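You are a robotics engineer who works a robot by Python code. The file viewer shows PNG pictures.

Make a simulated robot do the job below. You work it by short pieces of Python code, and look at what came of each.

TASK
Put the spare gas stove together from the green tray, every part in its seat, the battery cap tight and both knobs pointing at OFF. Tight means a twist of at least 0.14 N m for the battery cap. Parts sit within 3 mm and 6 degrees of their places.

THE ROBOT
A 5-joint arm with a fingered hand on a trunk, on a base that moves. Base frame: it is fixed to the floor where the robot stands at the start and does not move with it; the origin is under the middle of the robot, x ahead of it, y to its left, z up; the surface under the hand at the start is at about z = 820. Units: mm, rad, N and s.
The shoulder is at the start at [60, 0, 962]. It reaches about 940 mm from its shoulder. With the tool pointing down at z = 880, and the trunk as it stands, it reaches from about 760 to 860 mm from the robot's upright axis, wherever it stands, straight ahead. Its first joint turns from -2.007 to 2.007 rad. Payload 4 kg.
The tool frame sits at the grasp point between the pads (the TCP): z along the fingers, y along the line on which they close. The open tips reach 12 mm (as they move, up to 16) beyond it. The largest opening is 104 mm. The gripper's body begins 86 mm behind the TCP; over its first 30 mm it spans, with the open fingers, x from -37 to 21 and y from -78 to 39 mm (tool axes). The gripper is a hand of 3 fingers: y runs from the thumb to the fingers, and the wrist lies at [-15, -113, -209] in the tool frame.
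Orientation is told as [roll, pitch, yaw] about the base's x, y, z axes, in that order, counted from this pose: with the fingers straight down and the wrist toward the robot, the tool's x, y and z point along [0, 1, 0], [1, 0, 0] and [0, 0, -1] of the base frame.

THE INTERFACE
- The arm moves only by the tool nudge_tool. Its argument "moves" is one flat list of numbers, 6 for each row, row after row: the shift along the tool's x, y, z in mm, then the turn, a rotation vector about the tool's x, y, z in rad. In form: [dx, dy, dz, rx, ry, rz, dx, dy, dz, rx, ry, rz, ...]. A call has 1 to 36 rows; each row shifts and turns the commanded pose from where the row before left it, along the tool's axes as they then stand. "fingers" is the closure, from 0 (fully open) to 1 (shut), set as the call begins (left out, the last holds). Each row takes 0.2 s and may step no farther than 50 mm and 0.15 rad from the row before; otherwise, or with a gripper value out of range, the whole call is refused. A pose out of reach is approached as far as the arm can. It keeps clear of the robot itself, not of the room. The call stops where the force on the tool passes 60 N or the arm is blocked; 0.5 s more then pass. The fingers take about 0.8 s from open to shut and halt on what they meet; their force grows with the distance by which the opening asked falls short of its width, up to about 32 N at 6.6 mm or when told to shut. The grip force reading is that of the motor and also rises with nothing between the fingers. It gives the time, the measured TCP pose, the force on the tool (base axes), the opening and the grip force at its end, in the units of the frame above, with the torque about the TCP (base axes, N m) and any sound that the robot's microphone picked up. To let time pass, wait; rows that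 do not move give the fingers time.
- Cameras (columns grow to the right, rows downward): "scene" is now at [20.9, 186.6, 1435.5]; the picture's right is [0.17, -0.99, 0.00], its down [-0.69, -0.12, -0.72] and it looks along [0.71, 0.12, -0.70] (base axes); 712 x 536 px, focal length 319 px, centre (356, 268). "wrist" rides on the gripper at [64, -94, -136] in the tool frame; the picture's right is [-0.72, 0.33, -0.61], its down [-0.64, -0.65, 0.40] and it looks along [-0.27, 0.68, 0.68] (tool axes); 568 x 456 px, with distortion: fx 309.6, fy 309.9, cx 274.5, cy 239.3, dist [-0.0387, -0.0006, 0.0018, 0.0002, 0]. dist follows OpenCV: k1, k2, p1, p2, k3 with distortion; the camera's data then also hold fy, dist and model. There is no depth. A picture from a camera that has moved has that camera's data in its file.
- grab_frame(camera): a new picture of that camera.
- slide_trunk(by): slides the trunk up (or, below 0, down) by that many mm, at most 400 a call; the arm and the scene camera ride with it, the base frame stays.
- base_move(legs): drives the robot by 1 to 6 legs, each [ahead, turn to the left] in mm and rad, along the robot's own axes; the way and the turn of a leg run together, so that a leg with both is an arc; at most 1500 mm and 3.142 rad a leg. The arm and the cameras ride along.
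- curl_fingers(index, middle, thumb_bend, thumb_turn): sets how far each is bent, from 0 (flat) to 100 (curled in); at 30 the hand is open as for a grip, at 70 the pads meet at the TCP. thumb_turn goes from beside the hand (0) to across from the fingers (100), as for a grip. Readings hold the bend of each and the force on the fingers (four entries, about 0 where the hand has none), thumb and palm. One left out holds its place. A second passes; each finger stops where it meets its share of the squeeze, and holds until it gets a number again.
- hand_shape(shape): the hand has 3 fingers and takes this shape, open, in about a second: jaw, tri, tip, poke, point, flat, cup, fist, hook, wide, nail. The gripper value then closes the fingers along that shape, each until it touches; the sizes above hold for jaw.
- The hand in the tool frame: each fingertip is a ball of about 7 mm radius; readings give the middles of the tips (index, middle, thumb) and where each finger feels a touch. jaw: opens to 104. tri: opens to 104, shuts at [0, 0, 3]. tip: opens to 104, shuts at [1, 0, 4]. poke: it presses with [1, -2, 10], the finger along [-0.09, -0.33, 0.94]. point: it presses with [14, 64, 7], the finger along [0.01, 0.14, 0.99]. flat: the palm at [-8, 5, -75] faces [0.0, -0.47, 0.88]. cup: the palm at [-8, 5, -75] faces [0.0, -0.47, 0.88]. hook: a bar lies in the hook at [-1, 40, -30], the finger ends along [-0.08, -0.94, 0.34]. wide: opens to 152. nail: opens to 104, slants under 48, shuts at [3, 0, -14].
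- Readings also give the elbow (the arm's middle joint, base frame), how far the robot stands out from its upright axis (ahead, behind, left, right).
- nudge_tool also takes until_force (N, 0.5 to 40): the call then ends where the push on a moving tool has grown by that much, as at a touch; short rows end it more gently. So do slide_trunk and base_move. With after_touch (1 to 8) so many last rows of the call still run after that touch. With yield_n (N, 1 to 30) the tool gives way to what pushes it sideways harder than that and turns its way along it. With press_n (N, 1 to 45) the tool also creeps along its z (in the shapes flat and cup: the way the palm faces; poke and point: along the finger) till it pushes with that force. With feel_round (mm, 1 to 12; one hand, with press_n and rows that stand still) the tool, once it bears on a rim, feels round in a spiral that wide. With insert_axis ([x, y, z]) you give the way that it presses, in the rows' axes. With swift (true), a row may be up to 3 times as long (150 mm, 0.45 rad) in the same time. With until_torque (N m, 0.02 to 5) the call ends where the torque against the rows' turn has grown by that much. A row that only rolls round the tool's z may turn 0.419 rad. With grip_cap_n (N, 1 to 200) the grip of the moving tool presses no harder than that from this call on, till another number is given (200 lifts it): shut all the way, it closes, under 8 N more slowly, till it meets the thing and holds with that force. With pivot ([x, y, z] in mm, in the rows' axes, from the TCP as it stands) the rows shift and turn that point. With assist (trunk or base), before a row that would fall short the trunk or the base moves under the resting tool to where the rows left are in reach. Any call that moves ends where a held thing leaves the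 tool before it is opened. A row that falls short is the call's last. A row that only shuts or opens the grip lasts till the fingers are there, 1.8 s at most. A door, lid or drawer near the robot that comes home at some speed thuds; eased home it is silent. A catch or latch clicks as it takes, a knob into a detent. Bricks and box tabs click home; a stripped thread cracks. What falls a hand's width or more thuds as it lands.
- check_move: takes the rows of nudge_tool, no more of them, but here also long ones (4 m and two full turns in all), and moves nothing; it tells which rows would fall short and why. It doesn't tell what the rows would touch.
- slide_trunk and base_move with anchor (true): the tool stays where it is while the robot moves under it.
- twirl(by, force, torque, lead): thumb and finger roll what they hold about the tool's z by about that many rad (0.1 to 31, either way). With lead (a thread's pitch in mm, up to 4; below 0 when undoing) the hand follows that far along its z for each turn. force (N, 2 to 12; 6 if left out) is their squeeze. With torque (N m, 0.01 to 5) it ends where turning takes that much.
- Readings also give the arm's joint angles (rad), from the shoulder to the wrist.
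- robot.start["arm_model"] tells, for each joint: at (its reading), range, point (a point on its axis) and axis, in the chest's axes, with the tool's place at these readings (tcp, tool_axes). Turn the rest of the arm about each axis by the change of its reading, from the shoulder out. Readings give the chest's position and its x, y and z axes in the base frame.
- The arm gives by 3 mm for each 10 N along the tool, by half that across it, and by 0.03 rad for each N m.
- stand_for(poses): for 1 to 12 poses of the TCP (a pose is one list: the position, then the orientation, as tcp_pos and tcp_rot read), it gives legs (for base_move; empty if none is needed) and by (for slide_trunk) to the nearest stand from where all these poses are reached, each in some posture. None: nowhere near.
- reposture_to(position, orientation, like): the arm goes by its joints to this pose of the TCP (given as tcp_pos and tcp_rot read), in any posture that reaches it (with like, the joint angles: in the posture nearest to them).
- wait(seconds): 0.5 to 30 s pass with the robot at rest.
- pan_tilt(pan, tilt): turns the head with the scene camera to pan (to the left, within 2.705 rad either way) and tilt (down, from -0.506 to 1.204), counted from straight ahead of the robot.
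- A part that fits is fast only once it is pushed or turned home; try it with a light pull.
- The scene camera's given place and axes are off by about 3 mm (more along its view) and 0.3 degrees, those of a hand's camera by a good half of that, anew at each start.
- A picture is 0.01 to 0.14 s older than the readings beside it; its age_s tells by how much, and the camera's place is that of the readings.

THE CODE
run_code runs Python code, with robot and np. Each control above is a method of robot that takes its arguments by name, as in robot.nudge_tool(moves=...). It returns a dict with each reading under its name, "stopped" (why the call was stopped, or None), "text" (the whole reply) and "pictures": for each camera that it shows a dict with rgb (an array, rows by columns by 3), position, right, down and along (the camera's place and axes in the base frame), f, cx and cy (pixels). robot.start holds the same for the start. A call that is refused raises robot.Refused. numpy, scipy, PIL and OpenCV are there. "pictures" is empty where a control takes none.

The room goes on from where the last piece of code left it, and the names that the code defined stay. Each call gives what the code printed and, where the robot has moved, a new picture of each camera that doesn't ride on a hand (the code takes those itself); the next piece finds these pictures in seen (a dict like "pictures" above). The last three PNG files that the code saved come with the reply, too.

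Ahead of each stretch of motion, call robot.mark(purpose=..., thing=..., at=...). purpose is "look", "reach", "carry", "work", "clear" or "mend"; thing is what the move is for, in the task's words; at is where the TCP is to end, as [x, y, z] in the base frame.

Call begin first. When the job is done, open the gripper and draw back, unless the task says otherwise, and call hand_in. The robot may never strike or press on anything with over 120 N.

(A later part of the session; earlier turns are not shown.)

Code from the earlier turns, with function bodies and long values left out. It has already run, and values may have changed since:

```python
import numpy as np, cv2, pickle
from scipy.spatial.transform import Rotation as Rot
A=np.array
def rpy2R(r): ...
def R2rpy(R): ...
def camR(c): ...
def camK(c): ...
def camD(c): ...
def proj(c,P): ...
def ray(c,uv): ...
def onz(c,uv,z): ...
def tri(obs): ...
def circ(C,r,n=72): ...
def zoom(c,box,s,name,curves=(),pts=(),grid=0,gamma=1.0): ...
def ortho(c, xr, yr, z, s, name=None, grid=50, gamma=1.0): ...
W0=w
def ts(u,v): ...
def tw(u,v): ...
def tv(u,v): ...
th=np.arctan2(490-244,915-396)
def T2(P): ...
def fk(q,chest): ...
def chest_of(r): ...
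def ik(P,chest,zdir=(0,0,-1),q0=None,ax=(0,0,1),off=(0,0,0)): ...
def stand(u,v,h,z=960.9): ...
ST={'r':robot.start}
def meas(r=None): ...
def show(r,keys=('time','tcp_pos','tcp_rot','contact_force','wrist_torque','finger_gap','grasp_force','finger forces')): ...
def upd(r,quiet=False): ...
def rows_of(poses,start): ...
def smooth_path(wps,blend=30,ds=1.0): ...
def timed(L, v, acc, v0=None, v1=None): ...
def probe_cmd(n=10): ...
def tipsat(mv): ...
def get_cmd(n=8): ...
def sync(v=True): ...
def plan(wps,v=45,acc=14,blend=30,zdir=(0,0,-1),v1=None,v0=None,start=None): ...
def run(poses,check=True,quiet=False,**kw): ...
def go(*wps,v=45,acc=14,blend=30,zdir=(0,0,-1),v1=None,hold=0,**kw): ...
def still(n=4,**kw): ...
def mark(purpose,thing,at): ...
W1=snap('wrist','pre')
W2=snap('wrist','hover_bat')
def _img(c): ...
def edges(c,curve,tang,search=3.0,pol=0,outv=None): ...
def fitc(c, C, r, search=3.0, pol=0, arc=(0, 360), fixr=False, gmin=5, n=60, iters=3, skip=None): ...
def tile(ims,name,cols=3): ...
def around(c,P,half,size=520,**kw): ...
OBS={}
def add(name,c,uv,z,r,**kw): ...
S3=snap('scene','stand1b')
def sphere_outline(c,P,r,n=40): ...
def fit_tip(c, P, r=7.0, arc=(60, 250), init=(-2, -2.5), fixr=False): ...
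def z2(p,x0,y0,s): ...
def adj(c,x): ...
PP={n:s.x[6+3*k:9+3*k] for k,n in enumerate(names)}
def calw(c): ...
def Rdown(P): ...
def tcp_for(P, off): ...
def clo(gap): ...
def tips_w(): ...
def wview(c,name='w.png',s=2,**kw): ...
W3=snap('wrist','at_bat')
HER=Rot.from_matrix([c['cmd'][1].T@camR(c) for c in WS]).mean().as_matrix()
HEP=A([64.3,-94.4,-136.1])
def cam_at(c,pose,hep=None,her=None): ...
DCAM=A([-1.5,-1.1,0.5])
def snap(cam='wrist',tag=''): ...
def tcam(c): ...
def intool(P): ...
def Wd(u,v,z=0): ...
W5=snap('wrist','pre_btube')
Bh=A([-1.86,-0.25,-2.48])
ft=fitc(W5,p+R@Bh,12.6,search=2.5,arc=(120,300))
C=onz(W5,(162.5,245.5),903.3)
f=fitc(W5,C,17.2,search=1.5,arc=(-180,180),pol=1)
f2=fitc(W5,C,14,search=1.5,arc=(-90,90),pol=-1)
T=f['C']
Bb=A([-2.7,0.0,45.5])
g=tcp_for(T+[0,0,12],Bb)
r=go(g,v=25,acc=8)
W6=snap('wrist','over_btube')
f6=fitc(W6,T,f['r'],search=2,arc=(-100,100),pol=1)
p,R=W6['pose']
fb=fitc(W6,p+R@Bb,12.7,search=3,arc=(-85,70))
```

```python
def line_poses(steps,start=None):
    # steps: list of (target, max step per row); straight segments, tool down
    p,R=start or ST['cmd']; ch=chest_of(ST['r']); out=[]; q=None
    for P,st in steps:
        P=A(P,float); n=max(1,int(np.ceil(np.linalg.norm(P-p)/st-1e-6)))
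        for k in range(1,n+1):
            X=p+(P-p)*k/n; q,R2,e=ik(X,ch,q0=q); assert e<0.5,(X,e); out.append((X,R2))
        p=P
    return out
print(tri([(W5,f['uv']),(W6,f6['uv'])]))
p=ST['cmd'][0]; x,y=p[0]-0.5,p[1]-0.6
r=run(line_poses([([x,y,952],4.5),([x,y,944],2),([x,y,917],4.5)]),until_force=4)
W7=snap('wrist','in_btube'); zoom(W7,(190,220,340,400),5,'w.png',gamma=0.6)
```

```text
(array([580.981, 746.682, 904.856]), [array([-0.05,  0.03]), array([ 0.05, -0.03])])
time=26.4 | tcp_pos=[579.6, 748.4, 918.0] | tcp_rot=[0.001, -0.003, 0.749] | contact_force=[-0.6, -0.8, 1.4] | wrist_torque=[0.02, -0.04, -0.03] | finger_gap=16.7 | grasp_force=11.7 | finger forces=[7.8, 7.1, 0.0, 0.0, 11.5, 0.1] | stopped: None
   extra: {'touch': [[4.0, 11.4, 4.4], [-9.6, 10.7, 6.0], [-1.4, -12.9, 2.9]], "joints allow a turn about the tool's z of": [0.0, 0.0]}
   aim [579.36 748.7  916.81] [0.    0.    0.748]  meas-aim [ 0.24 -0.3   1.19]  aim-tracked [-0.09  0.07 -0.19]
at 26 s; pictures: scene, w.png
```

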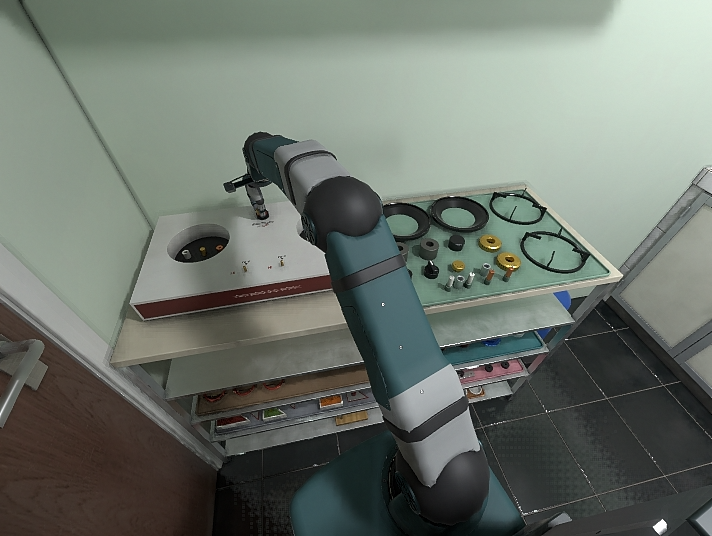

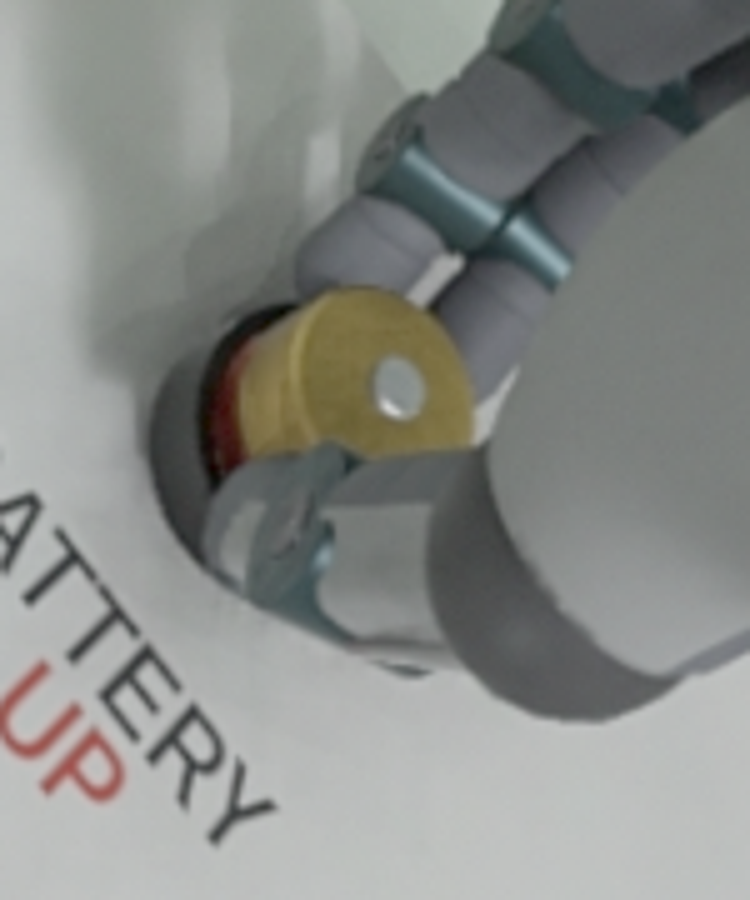

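```python
p=ST['cmd'][0]
mark('clear','battery',p+[0,0,45])
ps=[ST['cmd']]*2+plan([p+[0,0,45]],v=25,acc=10)
r=run(ps,fingers=clo(40)); print(r['text'][-300:])
W8=snap('wrist','after_bat'); 
f8=fitc(W8,T,17,search=2,arc=(-120,120),pol=1); print(f8['C'],f8['r'],f8['res'])
print(tri([(W5,f['uv']),(W6,f6['uv']),(W8,f8['uv'])]))
tile([around(W8,T,45,size=900,gamma=0.6,curves=[circ(f8['C'],f8['r'])],grid=10)],'a.png')
```

```text
time=28.8 | tcp_pos=[579.1, 748.5, 963.1] | tcp_rot=[0.001, -0.003, 0.749] | contact_force=[-0.4, 0.8, 0.9] | wrist_torque=[0.02, 0.01, -0.01] | finger_gap=40.2 | grasp_force=0.0 | finger forces=[0.0, 0.0, 0.0, 0.0, 0.0, 0.0] | stopped: None
   extra: {"joints allow a turn about the tool's z of": [0.0, 0.0]}
of: [0.0, 0.0]
trunk travel left (down, up): [-475.0, 515.0]
robot x, y, heading: [15.3, 212.2, 0.648]
stands out: [838.0, 286.0, 326.0, 326.0]
chest position: [15.4, 212.7, 962.0]
chest axes: [[0.7961, 0.6052, 0.0], [-0.6052, 0.7961, -0.0001], [-0.0001, 0.0001, 1.0]]
head pan, tilt: [-0.419, 0.799]
[582.547 746.59  903.3  ] 17.01805863049934 0.057017835908259276
(array([580.75 , 746.473, 905.642]), [array([ 0.12, -0.08]), array([0.4 , 0.09]), array([-0.53,  0.  ])])
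at 29 s; pictures: scene, a.png
```

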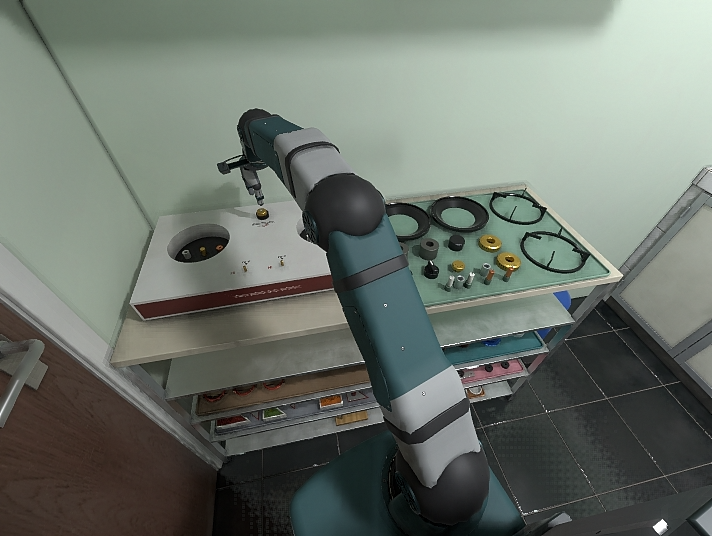

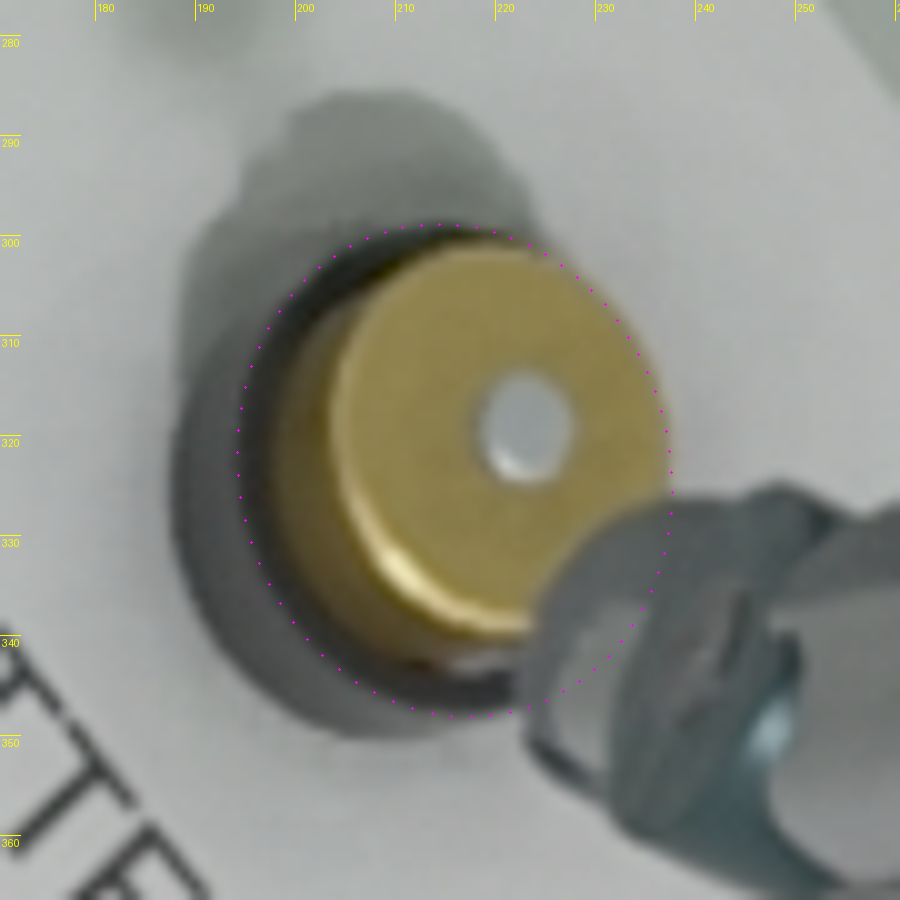

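```python
def zaxis(c,uv,XY):
    d=ray(c,uv)[0]; t=((A(XY[:2])-c['position'][:2])@d[:2])/(d[:2]@d[:2]); P=c['position']+t*d; return P
print('battery nub',zaxis(W8,(223,319.3),f8['C']))
for c in (W0,W1,W2,W3):
    pa,Ra=c['cmd']; Rr=camR(c)@HER.T; pr=c['raw']-Rr@HEP; R=Ra@Rot.from_rotvec(0.4*Rot.from_matrix(Ra.T@Rr).as_rotvec()).as_matrix()
    c['pose']=(pa+0.4*(pr-pa),R); c.update(cam_at(c,c['pose'],HEP+DCAM))
OBS['btube']=[(W5,f['uv']),(W6,f6['uv']),(W8,f8['uv'])]
for n,o in OBS.items(): PP[n]=tri(o)[0]; print(n,tri(o))
Cc=PP['bcap']
g=tcp_for([Cc[0],Cc[1],842],(-1.7,-0.5,3.7)); print(g)
mark('reach','battery cap',g)
r=go(g+[0,0,110],g,v=48,acc=12,blend=50,v1=4,fingers=clo(60))
W9=snap('wrist','at_bcap'); print(W9['dread'])
f9=fitc(W9,Cc,20.9,search=2.5,arc=(70,290)); p,R=W9['pose']; print(f9['C'],f9['r'],f9['res'],R.T@(f9['C']-p))
wview(W9,curves=[circ(f9['C'],f9['r'])],gamma=0.7)
```

```text
battery nub [582.477 747.045 912.151]
bat (array([612.685, 135.597, 873.619]), [array([ 0.07, -0.14]), array([-0.21,  0.18]), array([ 0.12, -0.16])])
tube2 (array([569.725, 137.193, 853.92 ]), [array([ 0.08, -0.09]), array([-0.1 ,  0.06]), array([-0.  , -0.01])])
tc1 (array([539.095, 129.527, 866.698]), [array([ 0.02, -0.03]), array([-0.03,  0.02])])
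tc2 (array([560.832,  82.8  , 866.987]), [array([ 0.1 , -0.15]), array([-0.15,  0.1 ])])
ring1 (array([688.291, 116.587, 841.444]), [array([ 0.09, -0.1 ]), array([-0.11,  0.07])])
bcap (array([661.251, 210.195, 849.332]), [array([ 0.2 , -0.05]), array([-0.11,  0.07]), array([-0.16, -0.1 ])])
drip2 (array([801.331, 204.597, 824.821]), [array([ 0.13, -0.02]), array([-0.06,  0.03]), array([-0.1 , -0.04])])
btube (array([580.75 , 746.473, 905.642]), [array([ 0.12, -0.08]), array([0.4 , 0.09]), array([-0.53,  0.  ])])
[661.897 211.845 845.7  ]
time=32.7 | tcp_pos=[662.0, 211.2, 845.3] | tcp_rot=[-0.001, 0.0, -0.085] | contact_force=[-1.0, -0.9, -0.2] | wrist_torque=[-0.01, -0.02, -0.01] | finger_gap=59.7 | grasp_force=0.1 | finger forces=[0.0, 0.0, 0.1, 0.0, 0.0, 0.0] | stopped: None
   extra: {"joints allow a turn about the tool's z of": [0.0, 0.0]}
[ 0.441  0.047 -0.513]
[662.691 210.533 849.332] 20.559536096008163 0.0938159148989682 [-1.414  0.883 -3.428]
at 33 s; pictures: scene, w.png
```

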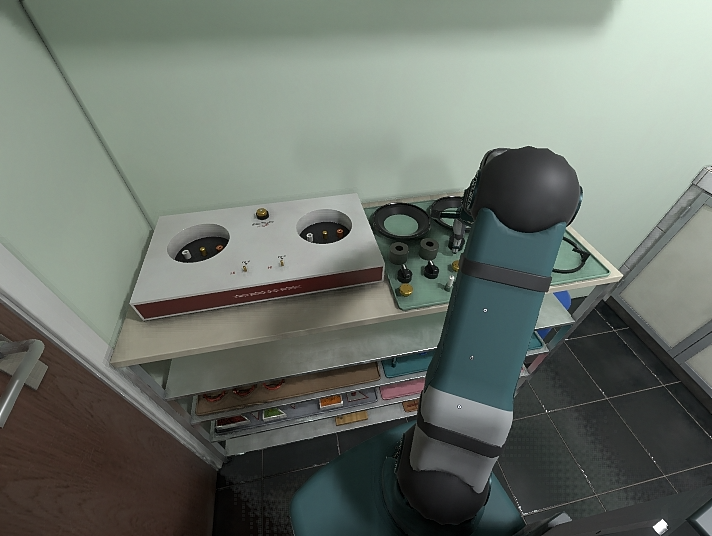

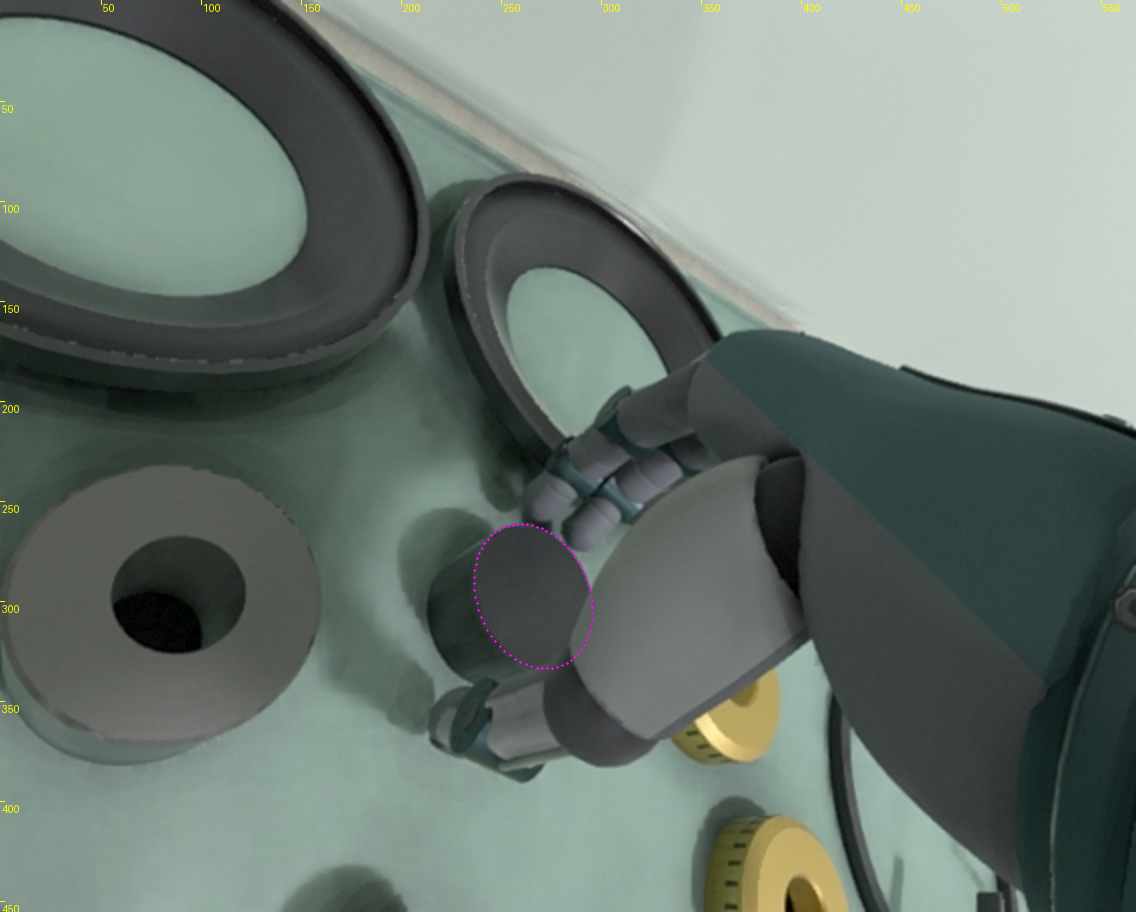

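```python
r=still(5,fingers=1.0,grip_cap_n=10); print(r['fingertips'])
W10=snap('wrist','grip_bcap'); p,R=W10['pose']
f10=fitc(W10,f9['C'],20.7,search=2.5,arc=(70,290)); Ch=R.T@(f10['C']-p); print(Ch,f10['r'],f10['res'])
fb=fitc(W10,f10['C']-[0,0,25.5],20.9,search=2.5,arc=(-85,50),fixr=True); Cb=R.T@(fb['C']-p); print(Cb,fb['res'])
im1=around(W10,f10['C']-[0,0,12],55,size=700,gamma=0.6,curves=[circ(f10['C'],f10['r']),circ(fb['C'],20.9)])
assert r['grasp_force']>4 and r['finger_gap']>25
T=A([581.3,746.6,904.5])
g=tcp_for([T[0],T[1],922],Cb); print(g)
mark('carry','battery cap',g-[0,0,20])
r=go([p[0],p[1],965],[g[0],g[1],965],g,v=45,acc=10,blend=45,v1=3)
W11=snap('wrist','over_neck'); p,R=W11['pose']; print(W11['dread'])
f11=fitc(W11,T,17,search=2.5,arc=(-90,70),pol=1,fixr=True); print(f11['C'],f11['res'])
ft=fitc(W11,p+R@Ch,20.7,search=2.5,arc=(110,290),fixr=True); print(R.T@(ft['C']-p),ft['res'])
fb=fitc(W11,p+R@Cb,20.9,search=2.5,arc=(-85,50),fixr=True); print(R.T@(fb['C']-p),fb['res'],fb['C'])
tile([im1,around(W11,T+[0,0,18],60,size=700,gamma=0.6,curves=[circ(ft['C'],20.7),circ(fb['C'],20.9),circ(f11['C'],17)])],'a.png')
```

```text
time=34.8 | tcp_pos=[662.1, 211.4, 845.4] | tcp_rot=[-0.001, 0.0, -0.085] | contact_force=[-0.7, 1.3, -0.9] | wrist_torque=[0.0, 0.01, -0.01] | finger_gap=33.7 | grasp_force=10.1 | finger forces=[6.6, 3.0, 0.0, 0.0, 9.7, 0.1] | stopped: None
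   extra: {'mean force': [0.16, 0.01, 0.08], 'touch': [[4.8, 17.5, 3.8], [-9.5, 18.7, 3.7], [-1.4, -21.5, 3.7]], "joints allow a turn about the tool's z of": [0.0, 0.0]}
[[5.8, 23.2, 3.5], [-11.0, 23.6, 4.5], [-0.3, -26.9, 2.9]]
[-2.105  1.016 -3.39 ] 19.87371289511595 0.15657989324109378
[-2.28   0.165 22.111] 0.1310244673645724
[579.629 748.16  944.111]
time=39.1 | tcp_pos=[579.3, 748.3, 943.4] | tcp_rot=[0.004, -0.003, 0.744] | contact_force=[0.5, -0.7, -0.5] | wrist_torque=[0.01, 0.02, -0.03] | finger_gap=33.4 | grasp_force=10.0 | finger forces=[6.6, 3.0, 0.0, 0.0, 9.4, 0.1] | stopped: None
   extra: {'touch': [[5.0, 17.8, 3.6], [-8.6, 19.4, 3.6], [-0.8, -21.8, 3.5]], "joints allow a turn about the tool's z of": [0.0, 0.0]}
[0.993 0.11  0.017]
[581.711 746.351 904.5  ] 0.045304866962621565
[-2.249  0.196 -3.391] 0.09975438286779717
[-2.735 -0.266 22.11 ] 0.17447936170331185 [581.055 746.324 921.991]
at 39 s; pictures: scene, a.png
```

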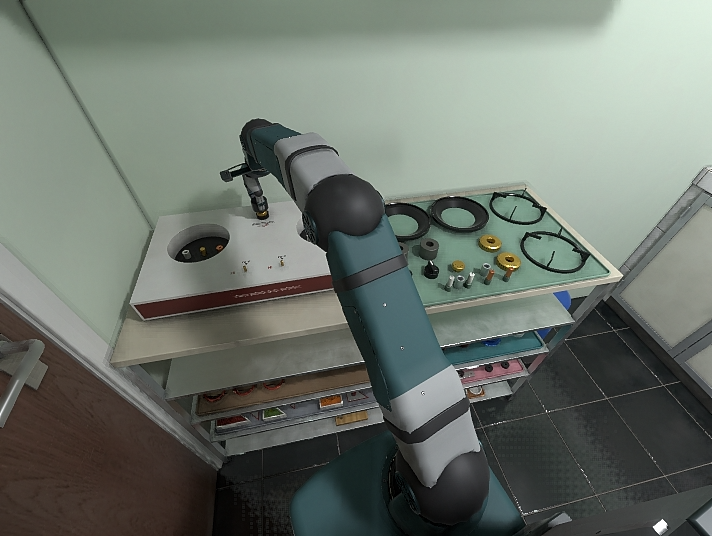

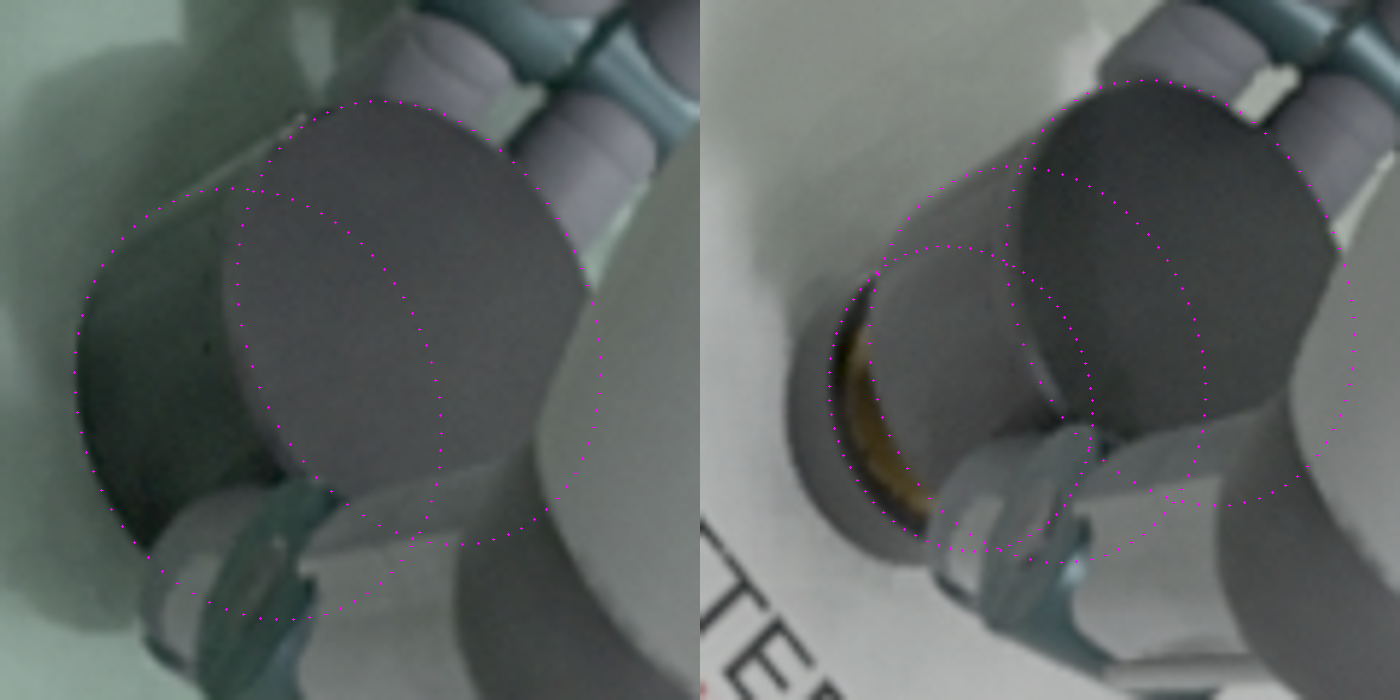

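```python
p=ST['cmd'][0]; x,y=p[0]+0.4,p[1]+0.05
r=run(line_poses([([x,y,930],4),([x,y,914],1.5)]),until_force=3)
W12=snap('wrist','cap_on'); p,R=W12['pose']
ft=fitc(W12,p+R@Ch,20.7,search=2.5,arc=(110,290),fixr=True); print(R.T@(ft['C']-p),ft['res'])
fb=fitc(W12,p+R@Cb,20.9,search=2.5,arc=(-85,50),fixr=True); print(R.T@(fb['C']-p),fb['res'],fb['C'])
tile([around(W12,T+[0,0,8],60,size=800,gamma=0.6,curves=[circ(ft['C'],20.7),circ(fb['C'],20.9)])],'a.png')
```

```text
time=41.9 | tcp_pos=[579.8, 748.9, 923.0] | tcp_rot=[0.004, -0.003, 0.744] | contact_force=[-0.9, 0.1, 1.7] | wrist_torque=[0.0, -0.01, -0.02] | finger_gap=33.2 | grasp_force=9.7 | finger forces=[7.1, 3.3, 0.0, 0.0, 9.8, 0.0] | stopped: stopped in row 11: the force on the tool changed by as much as was asked; the commanded pose now lies on the row's line, as far along as the tool got
   extra: {'touch': [[5.1, 17.9, 4.0], [-9.2, 18.0, 4.4], [-1.4, -21.8, 2.9]], "joints allow a turn about the tool's z of": [0.0, 0.0], 'stopped in row 11': "the force on the tool changed by as much as was asked; the commanded pose now lies on the row's line, as far along as the tool got"}
   aim [580.22 748.13 923.05] [-0.     0.     0.747]  meas-aim [-0.42  0.77 -0.05]  aim-tracked [ 0.19 -0.08  9.05]
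[-2.526  0.071 -3.391] 0.13974358236917933
[-2.814 -1.456 22.109] 0.24968315265601268 [581.023 744.571 900.718]
at 42 s; pictures: scene, a.png
```

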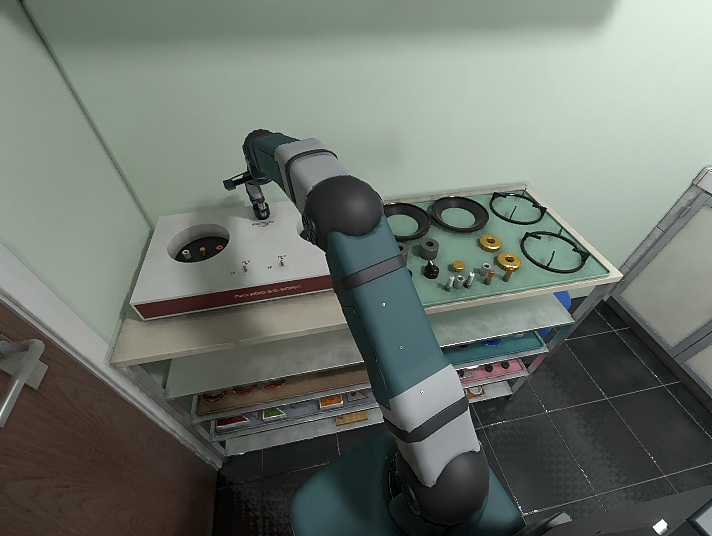

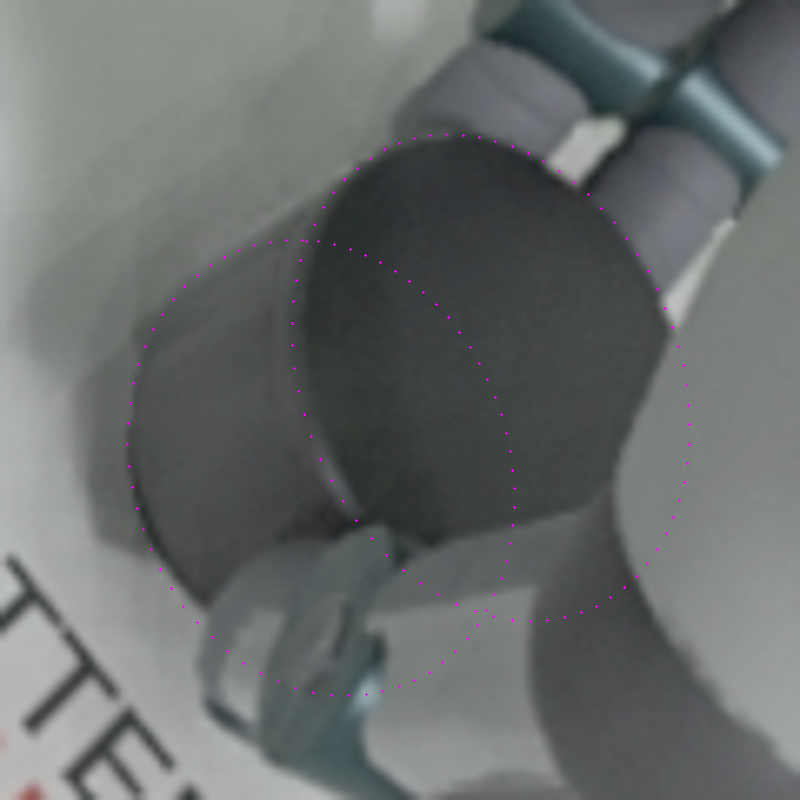

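```python
mark('work','battery cap',ST['cmd'][0])
r=upd(robot.hand_shape(shape='tip')); print(r['text'])
W13=snap('wrist','cap_free'); p,R=W13['pose']
ft=fitc(W13,p+R@Ch,20.7,search=2.5,arc=(110,290),fixr=True); print(R.T@(ft['C']-p),ft['res'],ft['C'])
wview(W13,gamma=0.6,curves=[circ(ft['C'],20.7),circ(ft['C']-[0,0,25.5],20.9)])
```

```text
time=42.8 | tcp_pos=[579.2, 748.6, 922.8] | tcp_rot=[0.004, -0.003, 0.744] | contact_force=[-0.6, 0.2, 0.3] | wrist_torque=[0.03, -0.01, -0.02] | finger_gap=92.0 | grasp_force=0.0 | finger forces=[0.0, 0.1, 0.0, 0.1, 0.0, 0.1] | stopped: None
time: 42.8
tcp_pos: [579.2, 748.6, 922.8]
tcp_rot: [0.004, -0.003, 0.744]
contact_force: [-0.6, 0.2, 0.3]
wrist_torque: [0.03, -0.01, -0.02]
finger_gap: 92.0
grasp_force: 0.0
shape: tip
bend: [33.0, 92.0, 34.0, 97.0]
finger forces: [0.0, 0.1, 0.0, 0.1, 0.0, 0.1]
fingertips: [[0.3, 56.5, 2.9], [-8.8, -4.1, -45.2], [1.6, -57.0, 3.0]]
joint angles: [-0.098, 0.724, 0.0, 1.121, 0.0, 0.649, 0.005]
elbow: [247.9, 420.3, 1190.5]
trunk travel left (down, up): [-475.0, 515.0]
robot x, y, heading: [15.1, 212.0, 0.65]
stands out: [838.0, 286.0, 326.0, 326.0]
chest position: [15.2, 212.4, 962.1]
chest axes: [[0.7959, 0.6054, 0.0002], [-0.6054, 0.7959, -0.0001], [-0.0002, 0.0, 1.0]]
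head pan, tilt: [-0.419, 0.799]
Traceback (most recent call last):
  File "code27", line 5, in <module>
    ft=fitc(W13,p+R@Ch,20.7,search=2.5,arc=(110,290),fixr=True); print(R.T@(ft['C']-p),ft['res'],ft['C'])
                                                                            ~~^^^^^
TypeError: 'NoneType' object is not subscriptable
at 43 s; pictures: scene
```

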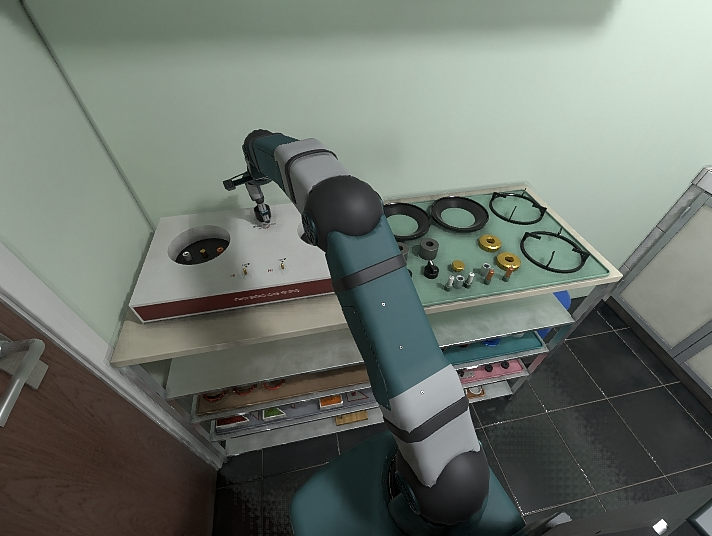

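```python
wview(W13,gamma=0.6,curves=[circ(p+R@Ch,20.7),circ(T,17)])
S4=snap('scene','after_tip')
tile([zoom(S3,(120,180,400,330),5,None),zoom(S4,(120,180,400,330),5,None)],'a.png',cols=1)
```

```text
at 43 s; pictures: w.png, a.png
```

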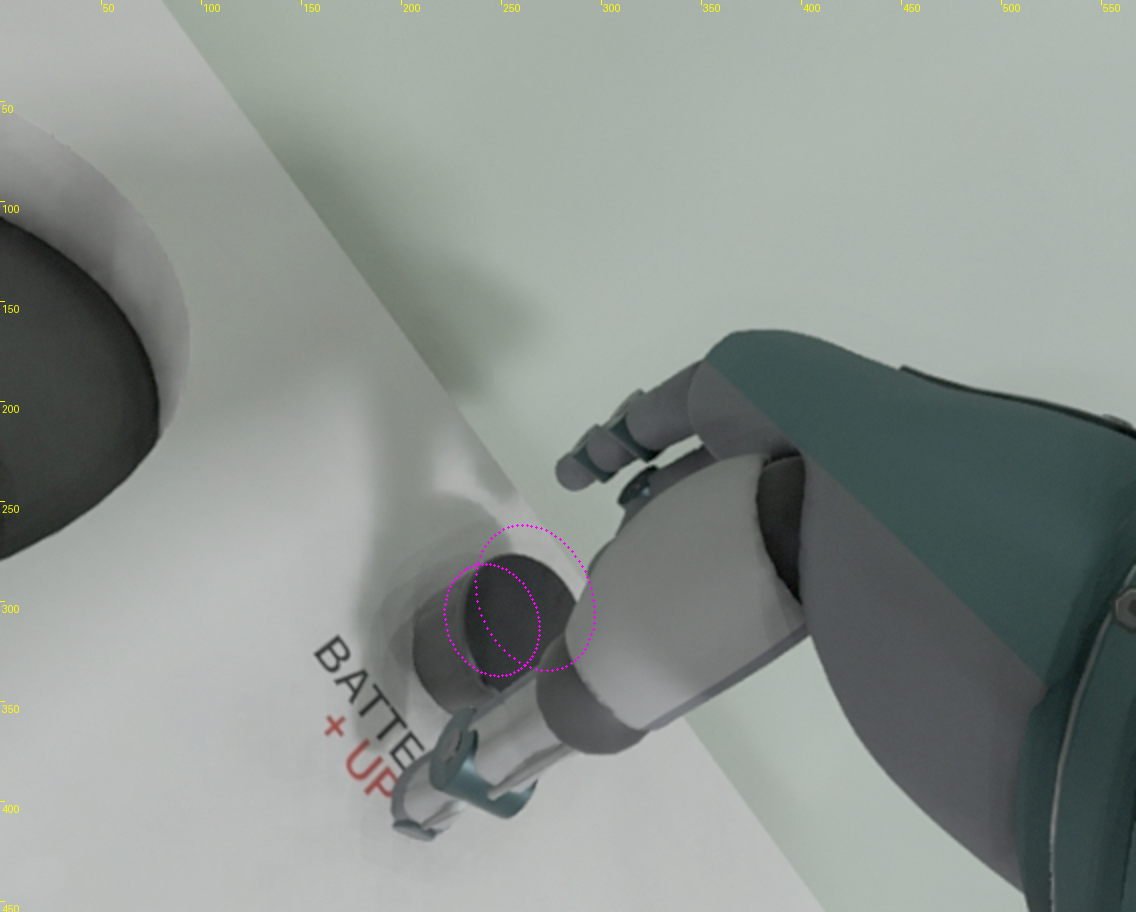

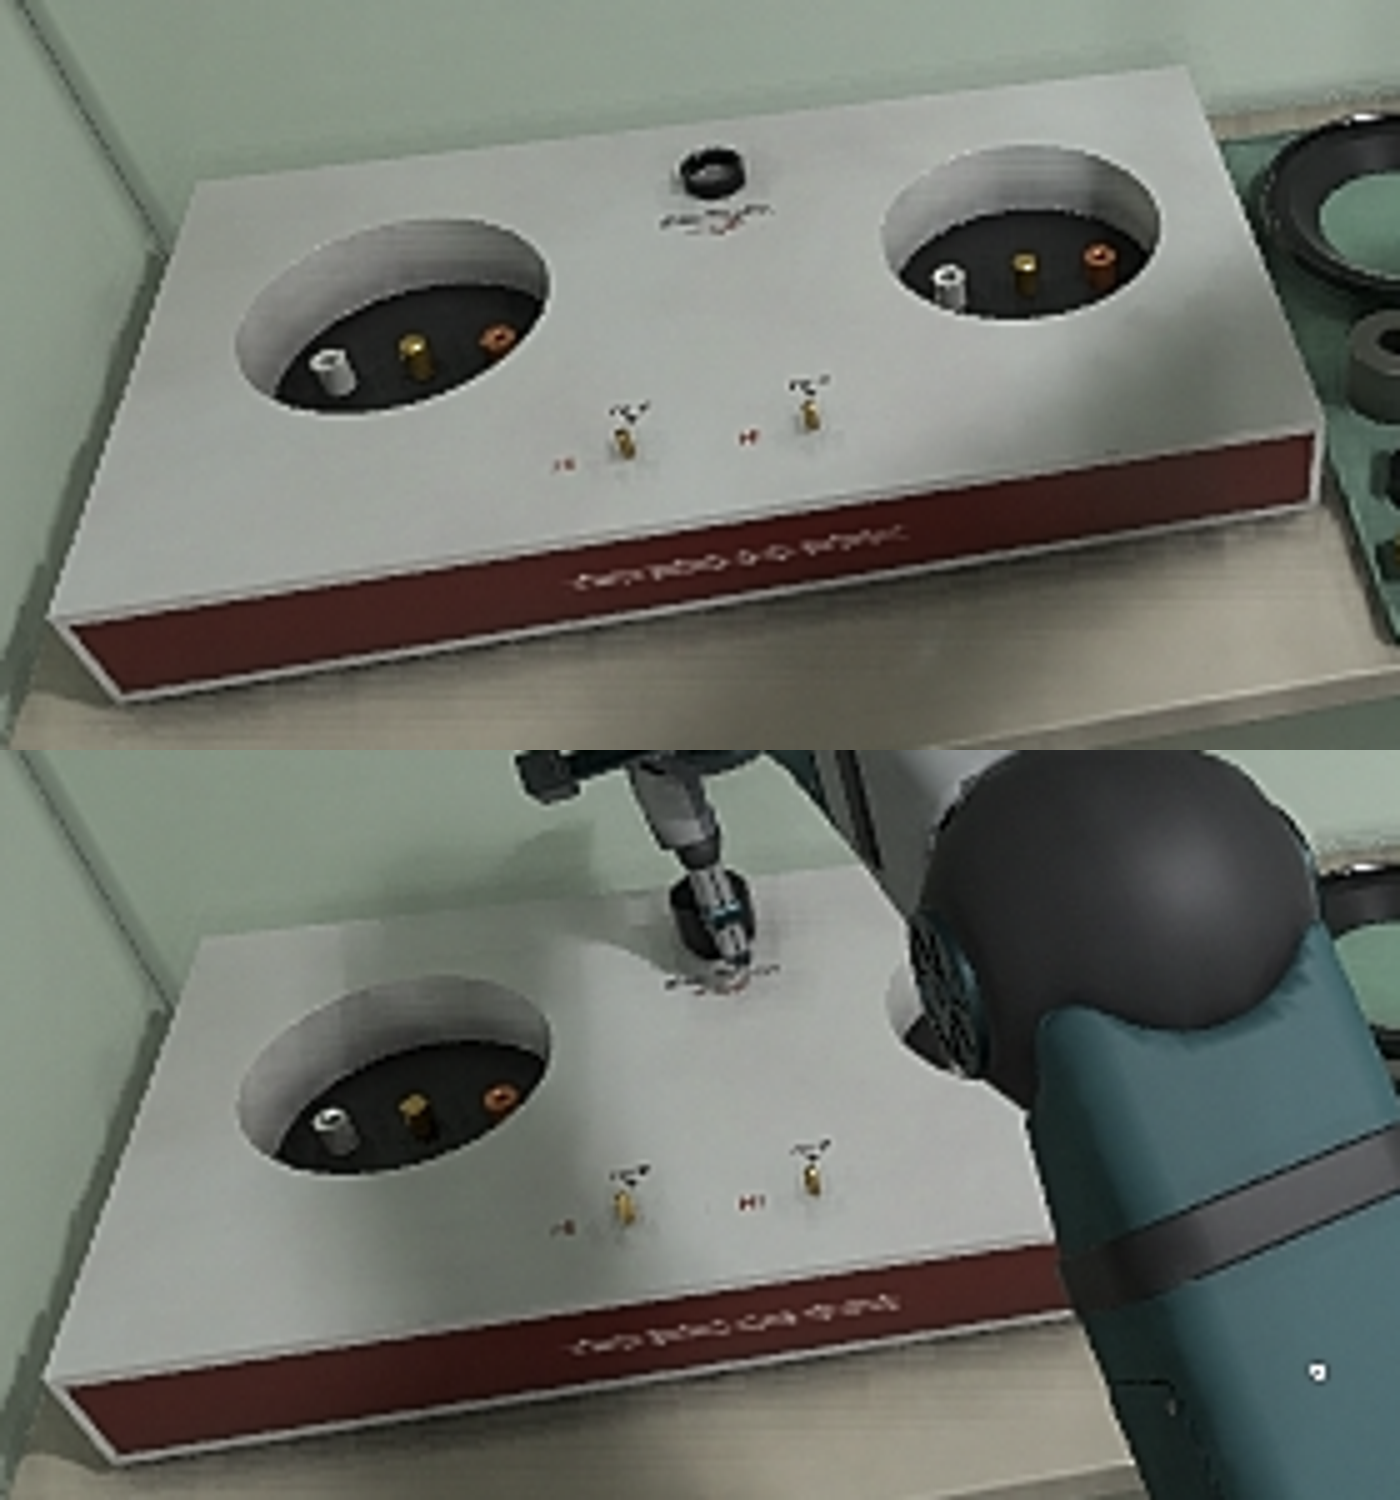

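```python
# stove top height from the lettering in three earlier views
def patch(c,ctr,half,z,s=6):
    return np.array(ortho(c,(ctr[0]-half,ctr[0]+half),(ctr[1]-half,ctr[1]+half),z,s,grid=0).convert('L')).astype(np.float32)
def shift(a,b,s=6,m=90):
    t=a[m:-m,m:-m]; r_=cv2.matchTemplate(b,t,cv2.TM_CCOEFF_NORMED); i,j=np.unravel_index(r_.argmax(),r_.shape); return A([-(i-m)/s,-(j-m)/s]),r_.max()
ctr=onz(W8,(160,345),895); print(ctr)
for z in (892,894,896,898): print(z,shift(patch(W8,ctr,30,z),patch(W5,ctr,30,z)),shift(patch(W8,ctr,30,z),patch(W11,ctr,30,z)),shift(patch(W8,ctr,30,z),patch(W12,ctr,30,z)))
d,sc=shift(patch(W12,ctr,30,895.5),patch(W13,ctr,30,895.5)); print('stove shift',d,sc)
p,R=W13['pose']; C13=W12['pose'][0]+W12['pose'][1]@A([-2.3,0.1,-3.39])+[d[0],d[1],0]
ft=fitc(W13,C13,20.7,search=3,arc=(150,290),fixr=True,gmin=3); print(C13,ft['C'],ft['res'])
fb=fitc(W13,C13-[0,0,25.5],20.9,search=2.5,arc=(-60,55),fixr=True,gmin=3); print(fb['C'],fb['res'])
tile([around(W13,C13-[0,0,12],60,size=900,gamma=0.5,curves=[circ(C13,20.7),circ(C13-[0,0,25.5],20.9)])],'a.png')
```

```text
[543.907 742.876 895.   ]
892 (array([-0.667,  0.667]), np.float32(0.986487)) (array([-0.167, -0.333]), np.float32(0.99309415)) (array([-0.167, -0.833]), np.float32(0.97978175))
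894 (array([-0.5  ,  0.167]), np.float32(0.9872589)) (array([-0.167, -0.333]), np.float32(0.99306554)) (array([-0.333, -1.   ]), np.float32(0.9791022))
896 (array([-0.333, -0.333]), np.float32(0.9874931)) (array([-0.333, -0.333]), np.float32(0.99257225)) (array([-0.5, -1. ]), np.float32(0.9736064))
898 (array([-0.167, -0.833]), np.float32(0.987245)) (array([-0.333, -0.333]), np.float32(0.99362665)) (array([-0.667, -1.   ]), np.float32(0.9581767))
stove shift [-6.833 -5.333] 0.845592
[574.991 740.635 926.219] [574.711 739.839 926.219] 0.03134861171771805
[574.651 739.963 900.719] 0.18827399963387867
at 43 s; pictures: a.png
```

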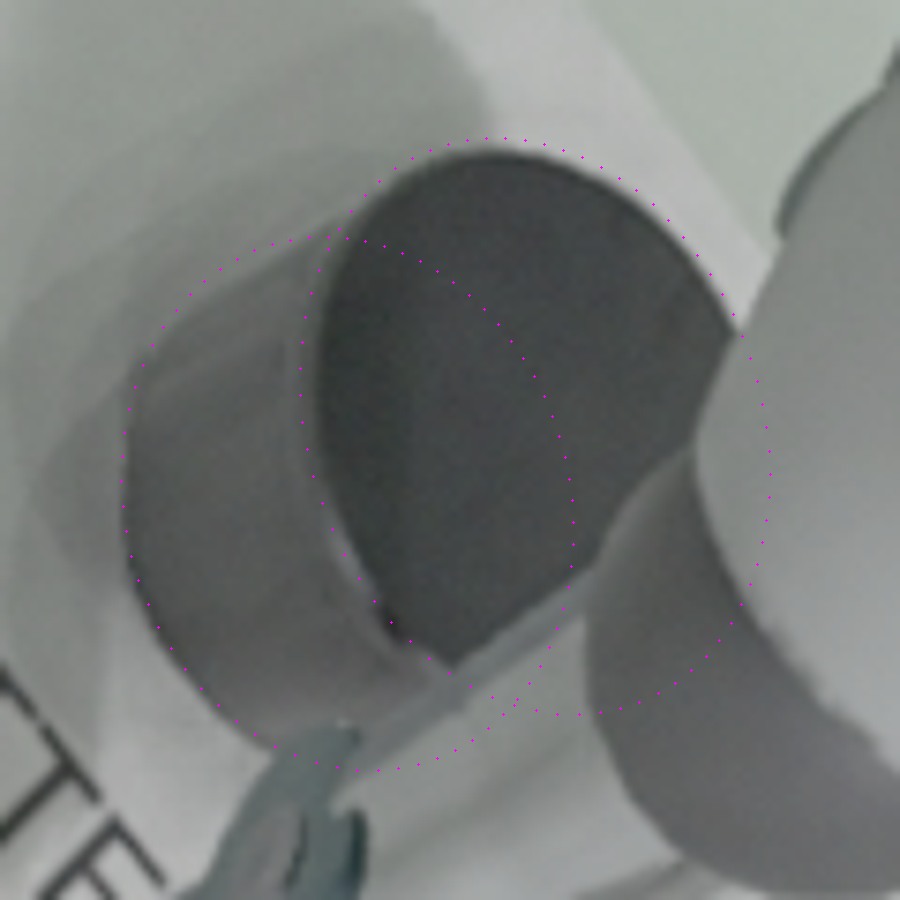

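```python
CAP=A([574.7,739.9,926.2])
g=tcp_for([CAP[0],CAP[1],917],(0.8,0,3)); print(g)
mark('work','battery cap',g)
r=go(g,v=8,acc=4,hold=2,fingers=clo(52)); print(r['fingertips'])
W14=snap('wrist','pre_twirl')
r=upd(robot.twirl(by=3.0,force=8,torque=0.19,lead=3)); print(r['text']); sync()
W15=snap('wrist','twirl1')
tile([around(c,CAP-[0,0,12],70,size=800,gamma=0.5,curves=[circ(CAP,20.7),circ(CAP-[0,0,25.5],20.9)]) for c in (W14,W15)],'a.png')
```

```text
[575.241 739.311 920.   ]
time=44.5 | tcp_pos=[575.9, 739.6, 920.2] | tcp_rot=[0.002, -0.003, 0.742] | contact_force=[-0.5, -0.2, 0.1] | wrist_torque=[0.02, 0.01, -0.01] | finger_gap=50.4 | grasp_force=0.0 | finger forces=[0.0, 0.1, 0.0, 0.1, 0.0, 0.0] | stopped: None
   extra: {'mean force': [-0.26, 0.2, 0.3], "joints allow a turn about the tool's z of": [0.0, 0.0]}
[[0.0, 31.0, 3.8], [-9.3, -4.0, -48.3], [0.0, -34.2, 3.6]]
time=59.5 | tcp_pos=[575.4, 739.4, 917.9] | tcp_rot=[0.004, -0.003, 0.742] | contact_force=[1.0, 0.5, 0.1] | wrist_torque=[-0.02, 0.05, 0.03] | finger_gap=34.2 | grasp_force=0.0 | finger forces=[0.2, 0.1, 0.0, 0.1, 0.0, 0.0] | stopped: None
   extra: {'mean force': [0.13, -0.71, 0.22], 'fingers rolled': 3.019, 'strokes': 6}
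time: 59.5
tcp_pos: [575.4, 739.4, 917.9]
tcp_rot: [0.004, -0.003, 0.742]
contact_force: [1.0, 0.5, 0.1]
mean force: [0.13, -0.71, 0.22]
wrist_torque: [-0.02, 0.05, 0.03]
finger_gap: 34.2
grasp_force: 0.0
shape: tip
bend: [54.0, 95.0, 60.0, 100.0]
finger forces: [0.2, 0.1, 0.0, 0.1, 0.0, 0.0]
fingertips: [[9.5, 26.7, 4.9], [-8.8, -4.6, -50.9], [-9.6, -29.6, 4.4]]
joint angles: [-0.094, 0.693, 0.0, 1.187, 0.0, 0.613, 0.002]
elbow: [246.4, 416.2, 1198.2]
trunk travel left (down, up): [-475.0, 515.0]
robot x, y, heading: [15.3, 212.2, 0.65]
stands out: [814.0, 286.0, 326.0, 326.0]
chest position: [15.5, 212.7, 962.0]
chest axes: [[0.796, 0.6053, -0.0001], [-0.6053, 0.796, -0.0001], [0.0, 0.0001, 1.0]]
head pan, tilt: [-0.419, 0.799]
fingers rolled: 3.019
strokes: 6
   aim [575.32 739.31 918.93] [-0.    -0.     0.743]  meas-aim [ 0.08  0.09 -1.03]  aim-tracked [ 0.07 -0.   -1.07]
at 60 s; pictures: scene, a.png
```

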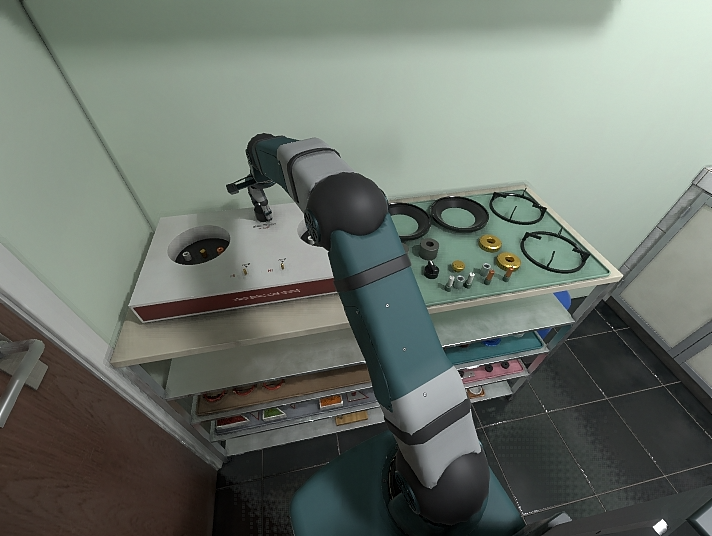

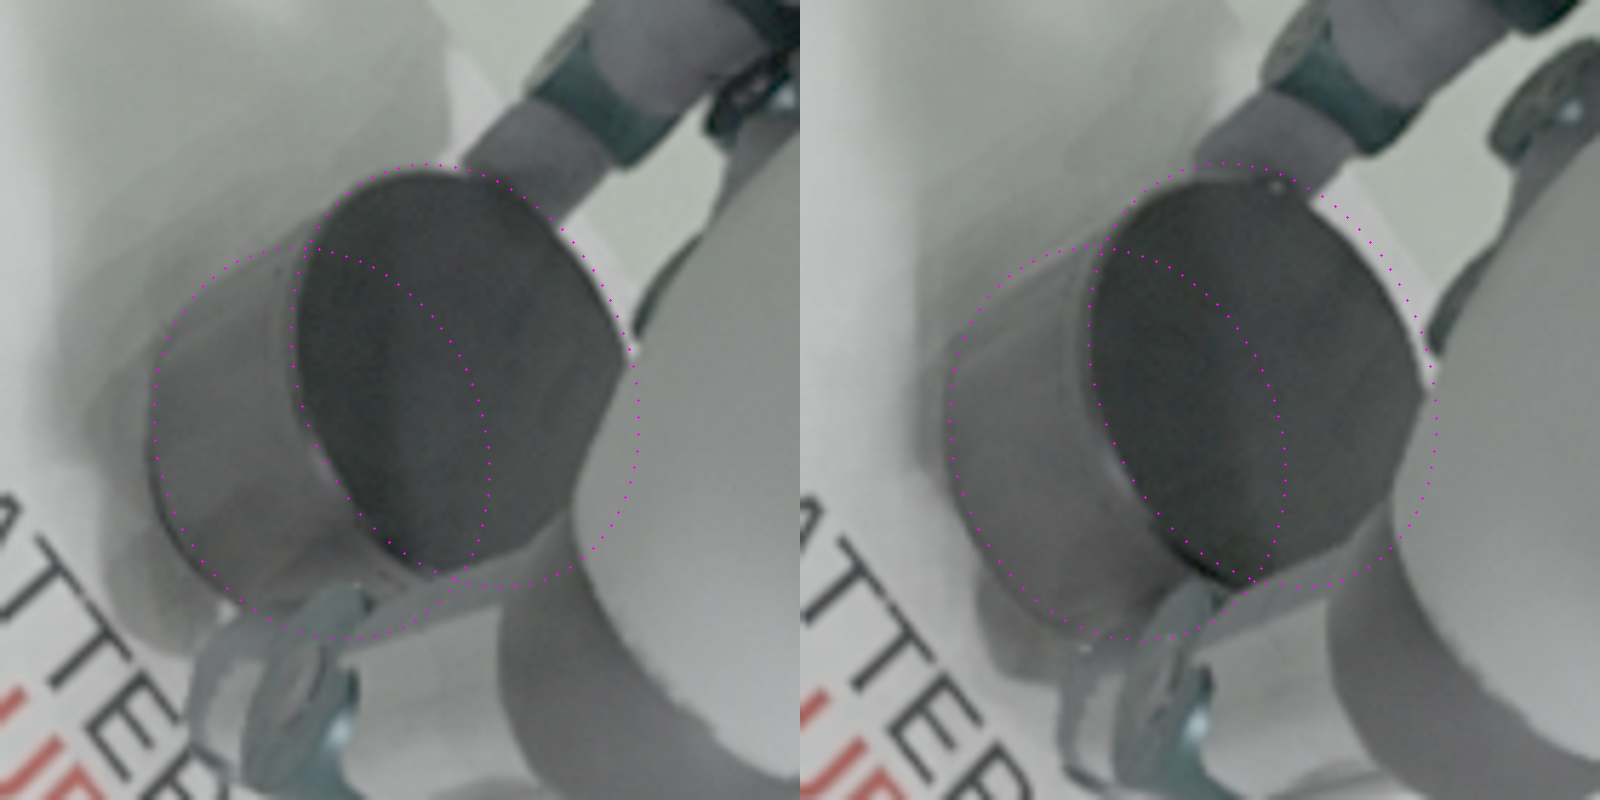

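```python
ctr2=A([537,737.5,895.])
def cap_h(c):
    d,sc=shift(patch(W14,ctr2+[-3,8,0],22,895.5),patch(c,ctr2+[-3,8,0],22,895.5),m=40)
    ft=fitc(c,CAP+[d[0],d[1],-1],20.7,search=2.5,arc=((150,200),(235,290)),fixr=True,gmin=3)
    P=zaxis(c,ft['uv'],CAP[:2]+d); return d.round(2),round(float(sc),2),(P-[d[0],d[1],0]).round(2)
print(cap_h(W14),cap_h(W15))
r=upd(robot.twirl(by=7.0,force=8,torque=0.19,lead=2.5)); print(r['text'][-400:]); sync()
W16=snap('wrist','twirl2'); print(cap_h(W16))
tile([around(c,CAP-[0,0,12],70,size=800,gamma=0.5,curves=[circ(CAP,20.7),circ(CAP-[0,0,25.5],20.9)]) for c in (W15,W16)],'a.png')
```

```text
(array([0., 0.]), 1.0, array([574.72, 739.79, 925.63])) (array([ 0.67, -0.33]), 0.95, array([574.77, 739.49, 923.64]))
time=84.1 | tcp_pos=[575.7, 739.5, 917.8] | tcp_rot=[0.002, -0.003, 0.742] | contact_force=[-0.2, -0.4, 0.2] | wrist_torque=[0.05, -0.03, 0.03] | finger_gap=42.7 | grasp_force=0.0 | finger forces=[0.0, 0.0, 0.0, 0.0, 0.1, 0.1] | stopped: None
   extra: {'mean force': [-0.57, -0.57, -0.06], 'fingers rolled': 6.964, 'strokes': 11}
gles: [-0.093, 0.695, 0.0, 1.189, 0.0, 0.609, 0.002]
elbow: [246.5, 418.0, 1198.6]
trunk travel left (down, up): [-475.0, 515.0]
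robot x, y, heading: [15.3, 212.2, 0.648]
stands out: [816.0, 286.0, 326.0, 326.0]
chest position: [15.5, 212.7, 962.0]
chest axes: [[0.796, 0.6053, -0.0001], [-0.6053, 0.796, -0.0001], [0.0, 0.0001, 1.0]]
head pan, tilt: [-0.419, 0.799]
fingers rolled: 6.964
strokes: 11
   aim [575.24 739.33 916.  ] [ 0.    -0.     0.743]  meas-aim [0.46 0.17 1.8 ]  aim-tracked [-0.08  0.02 -2.93]
(array([ 0.33, -0.17]), 0.96, array([574.88, 738.71, 924.07]))
at 84 s; pictures: scene, a.png
```

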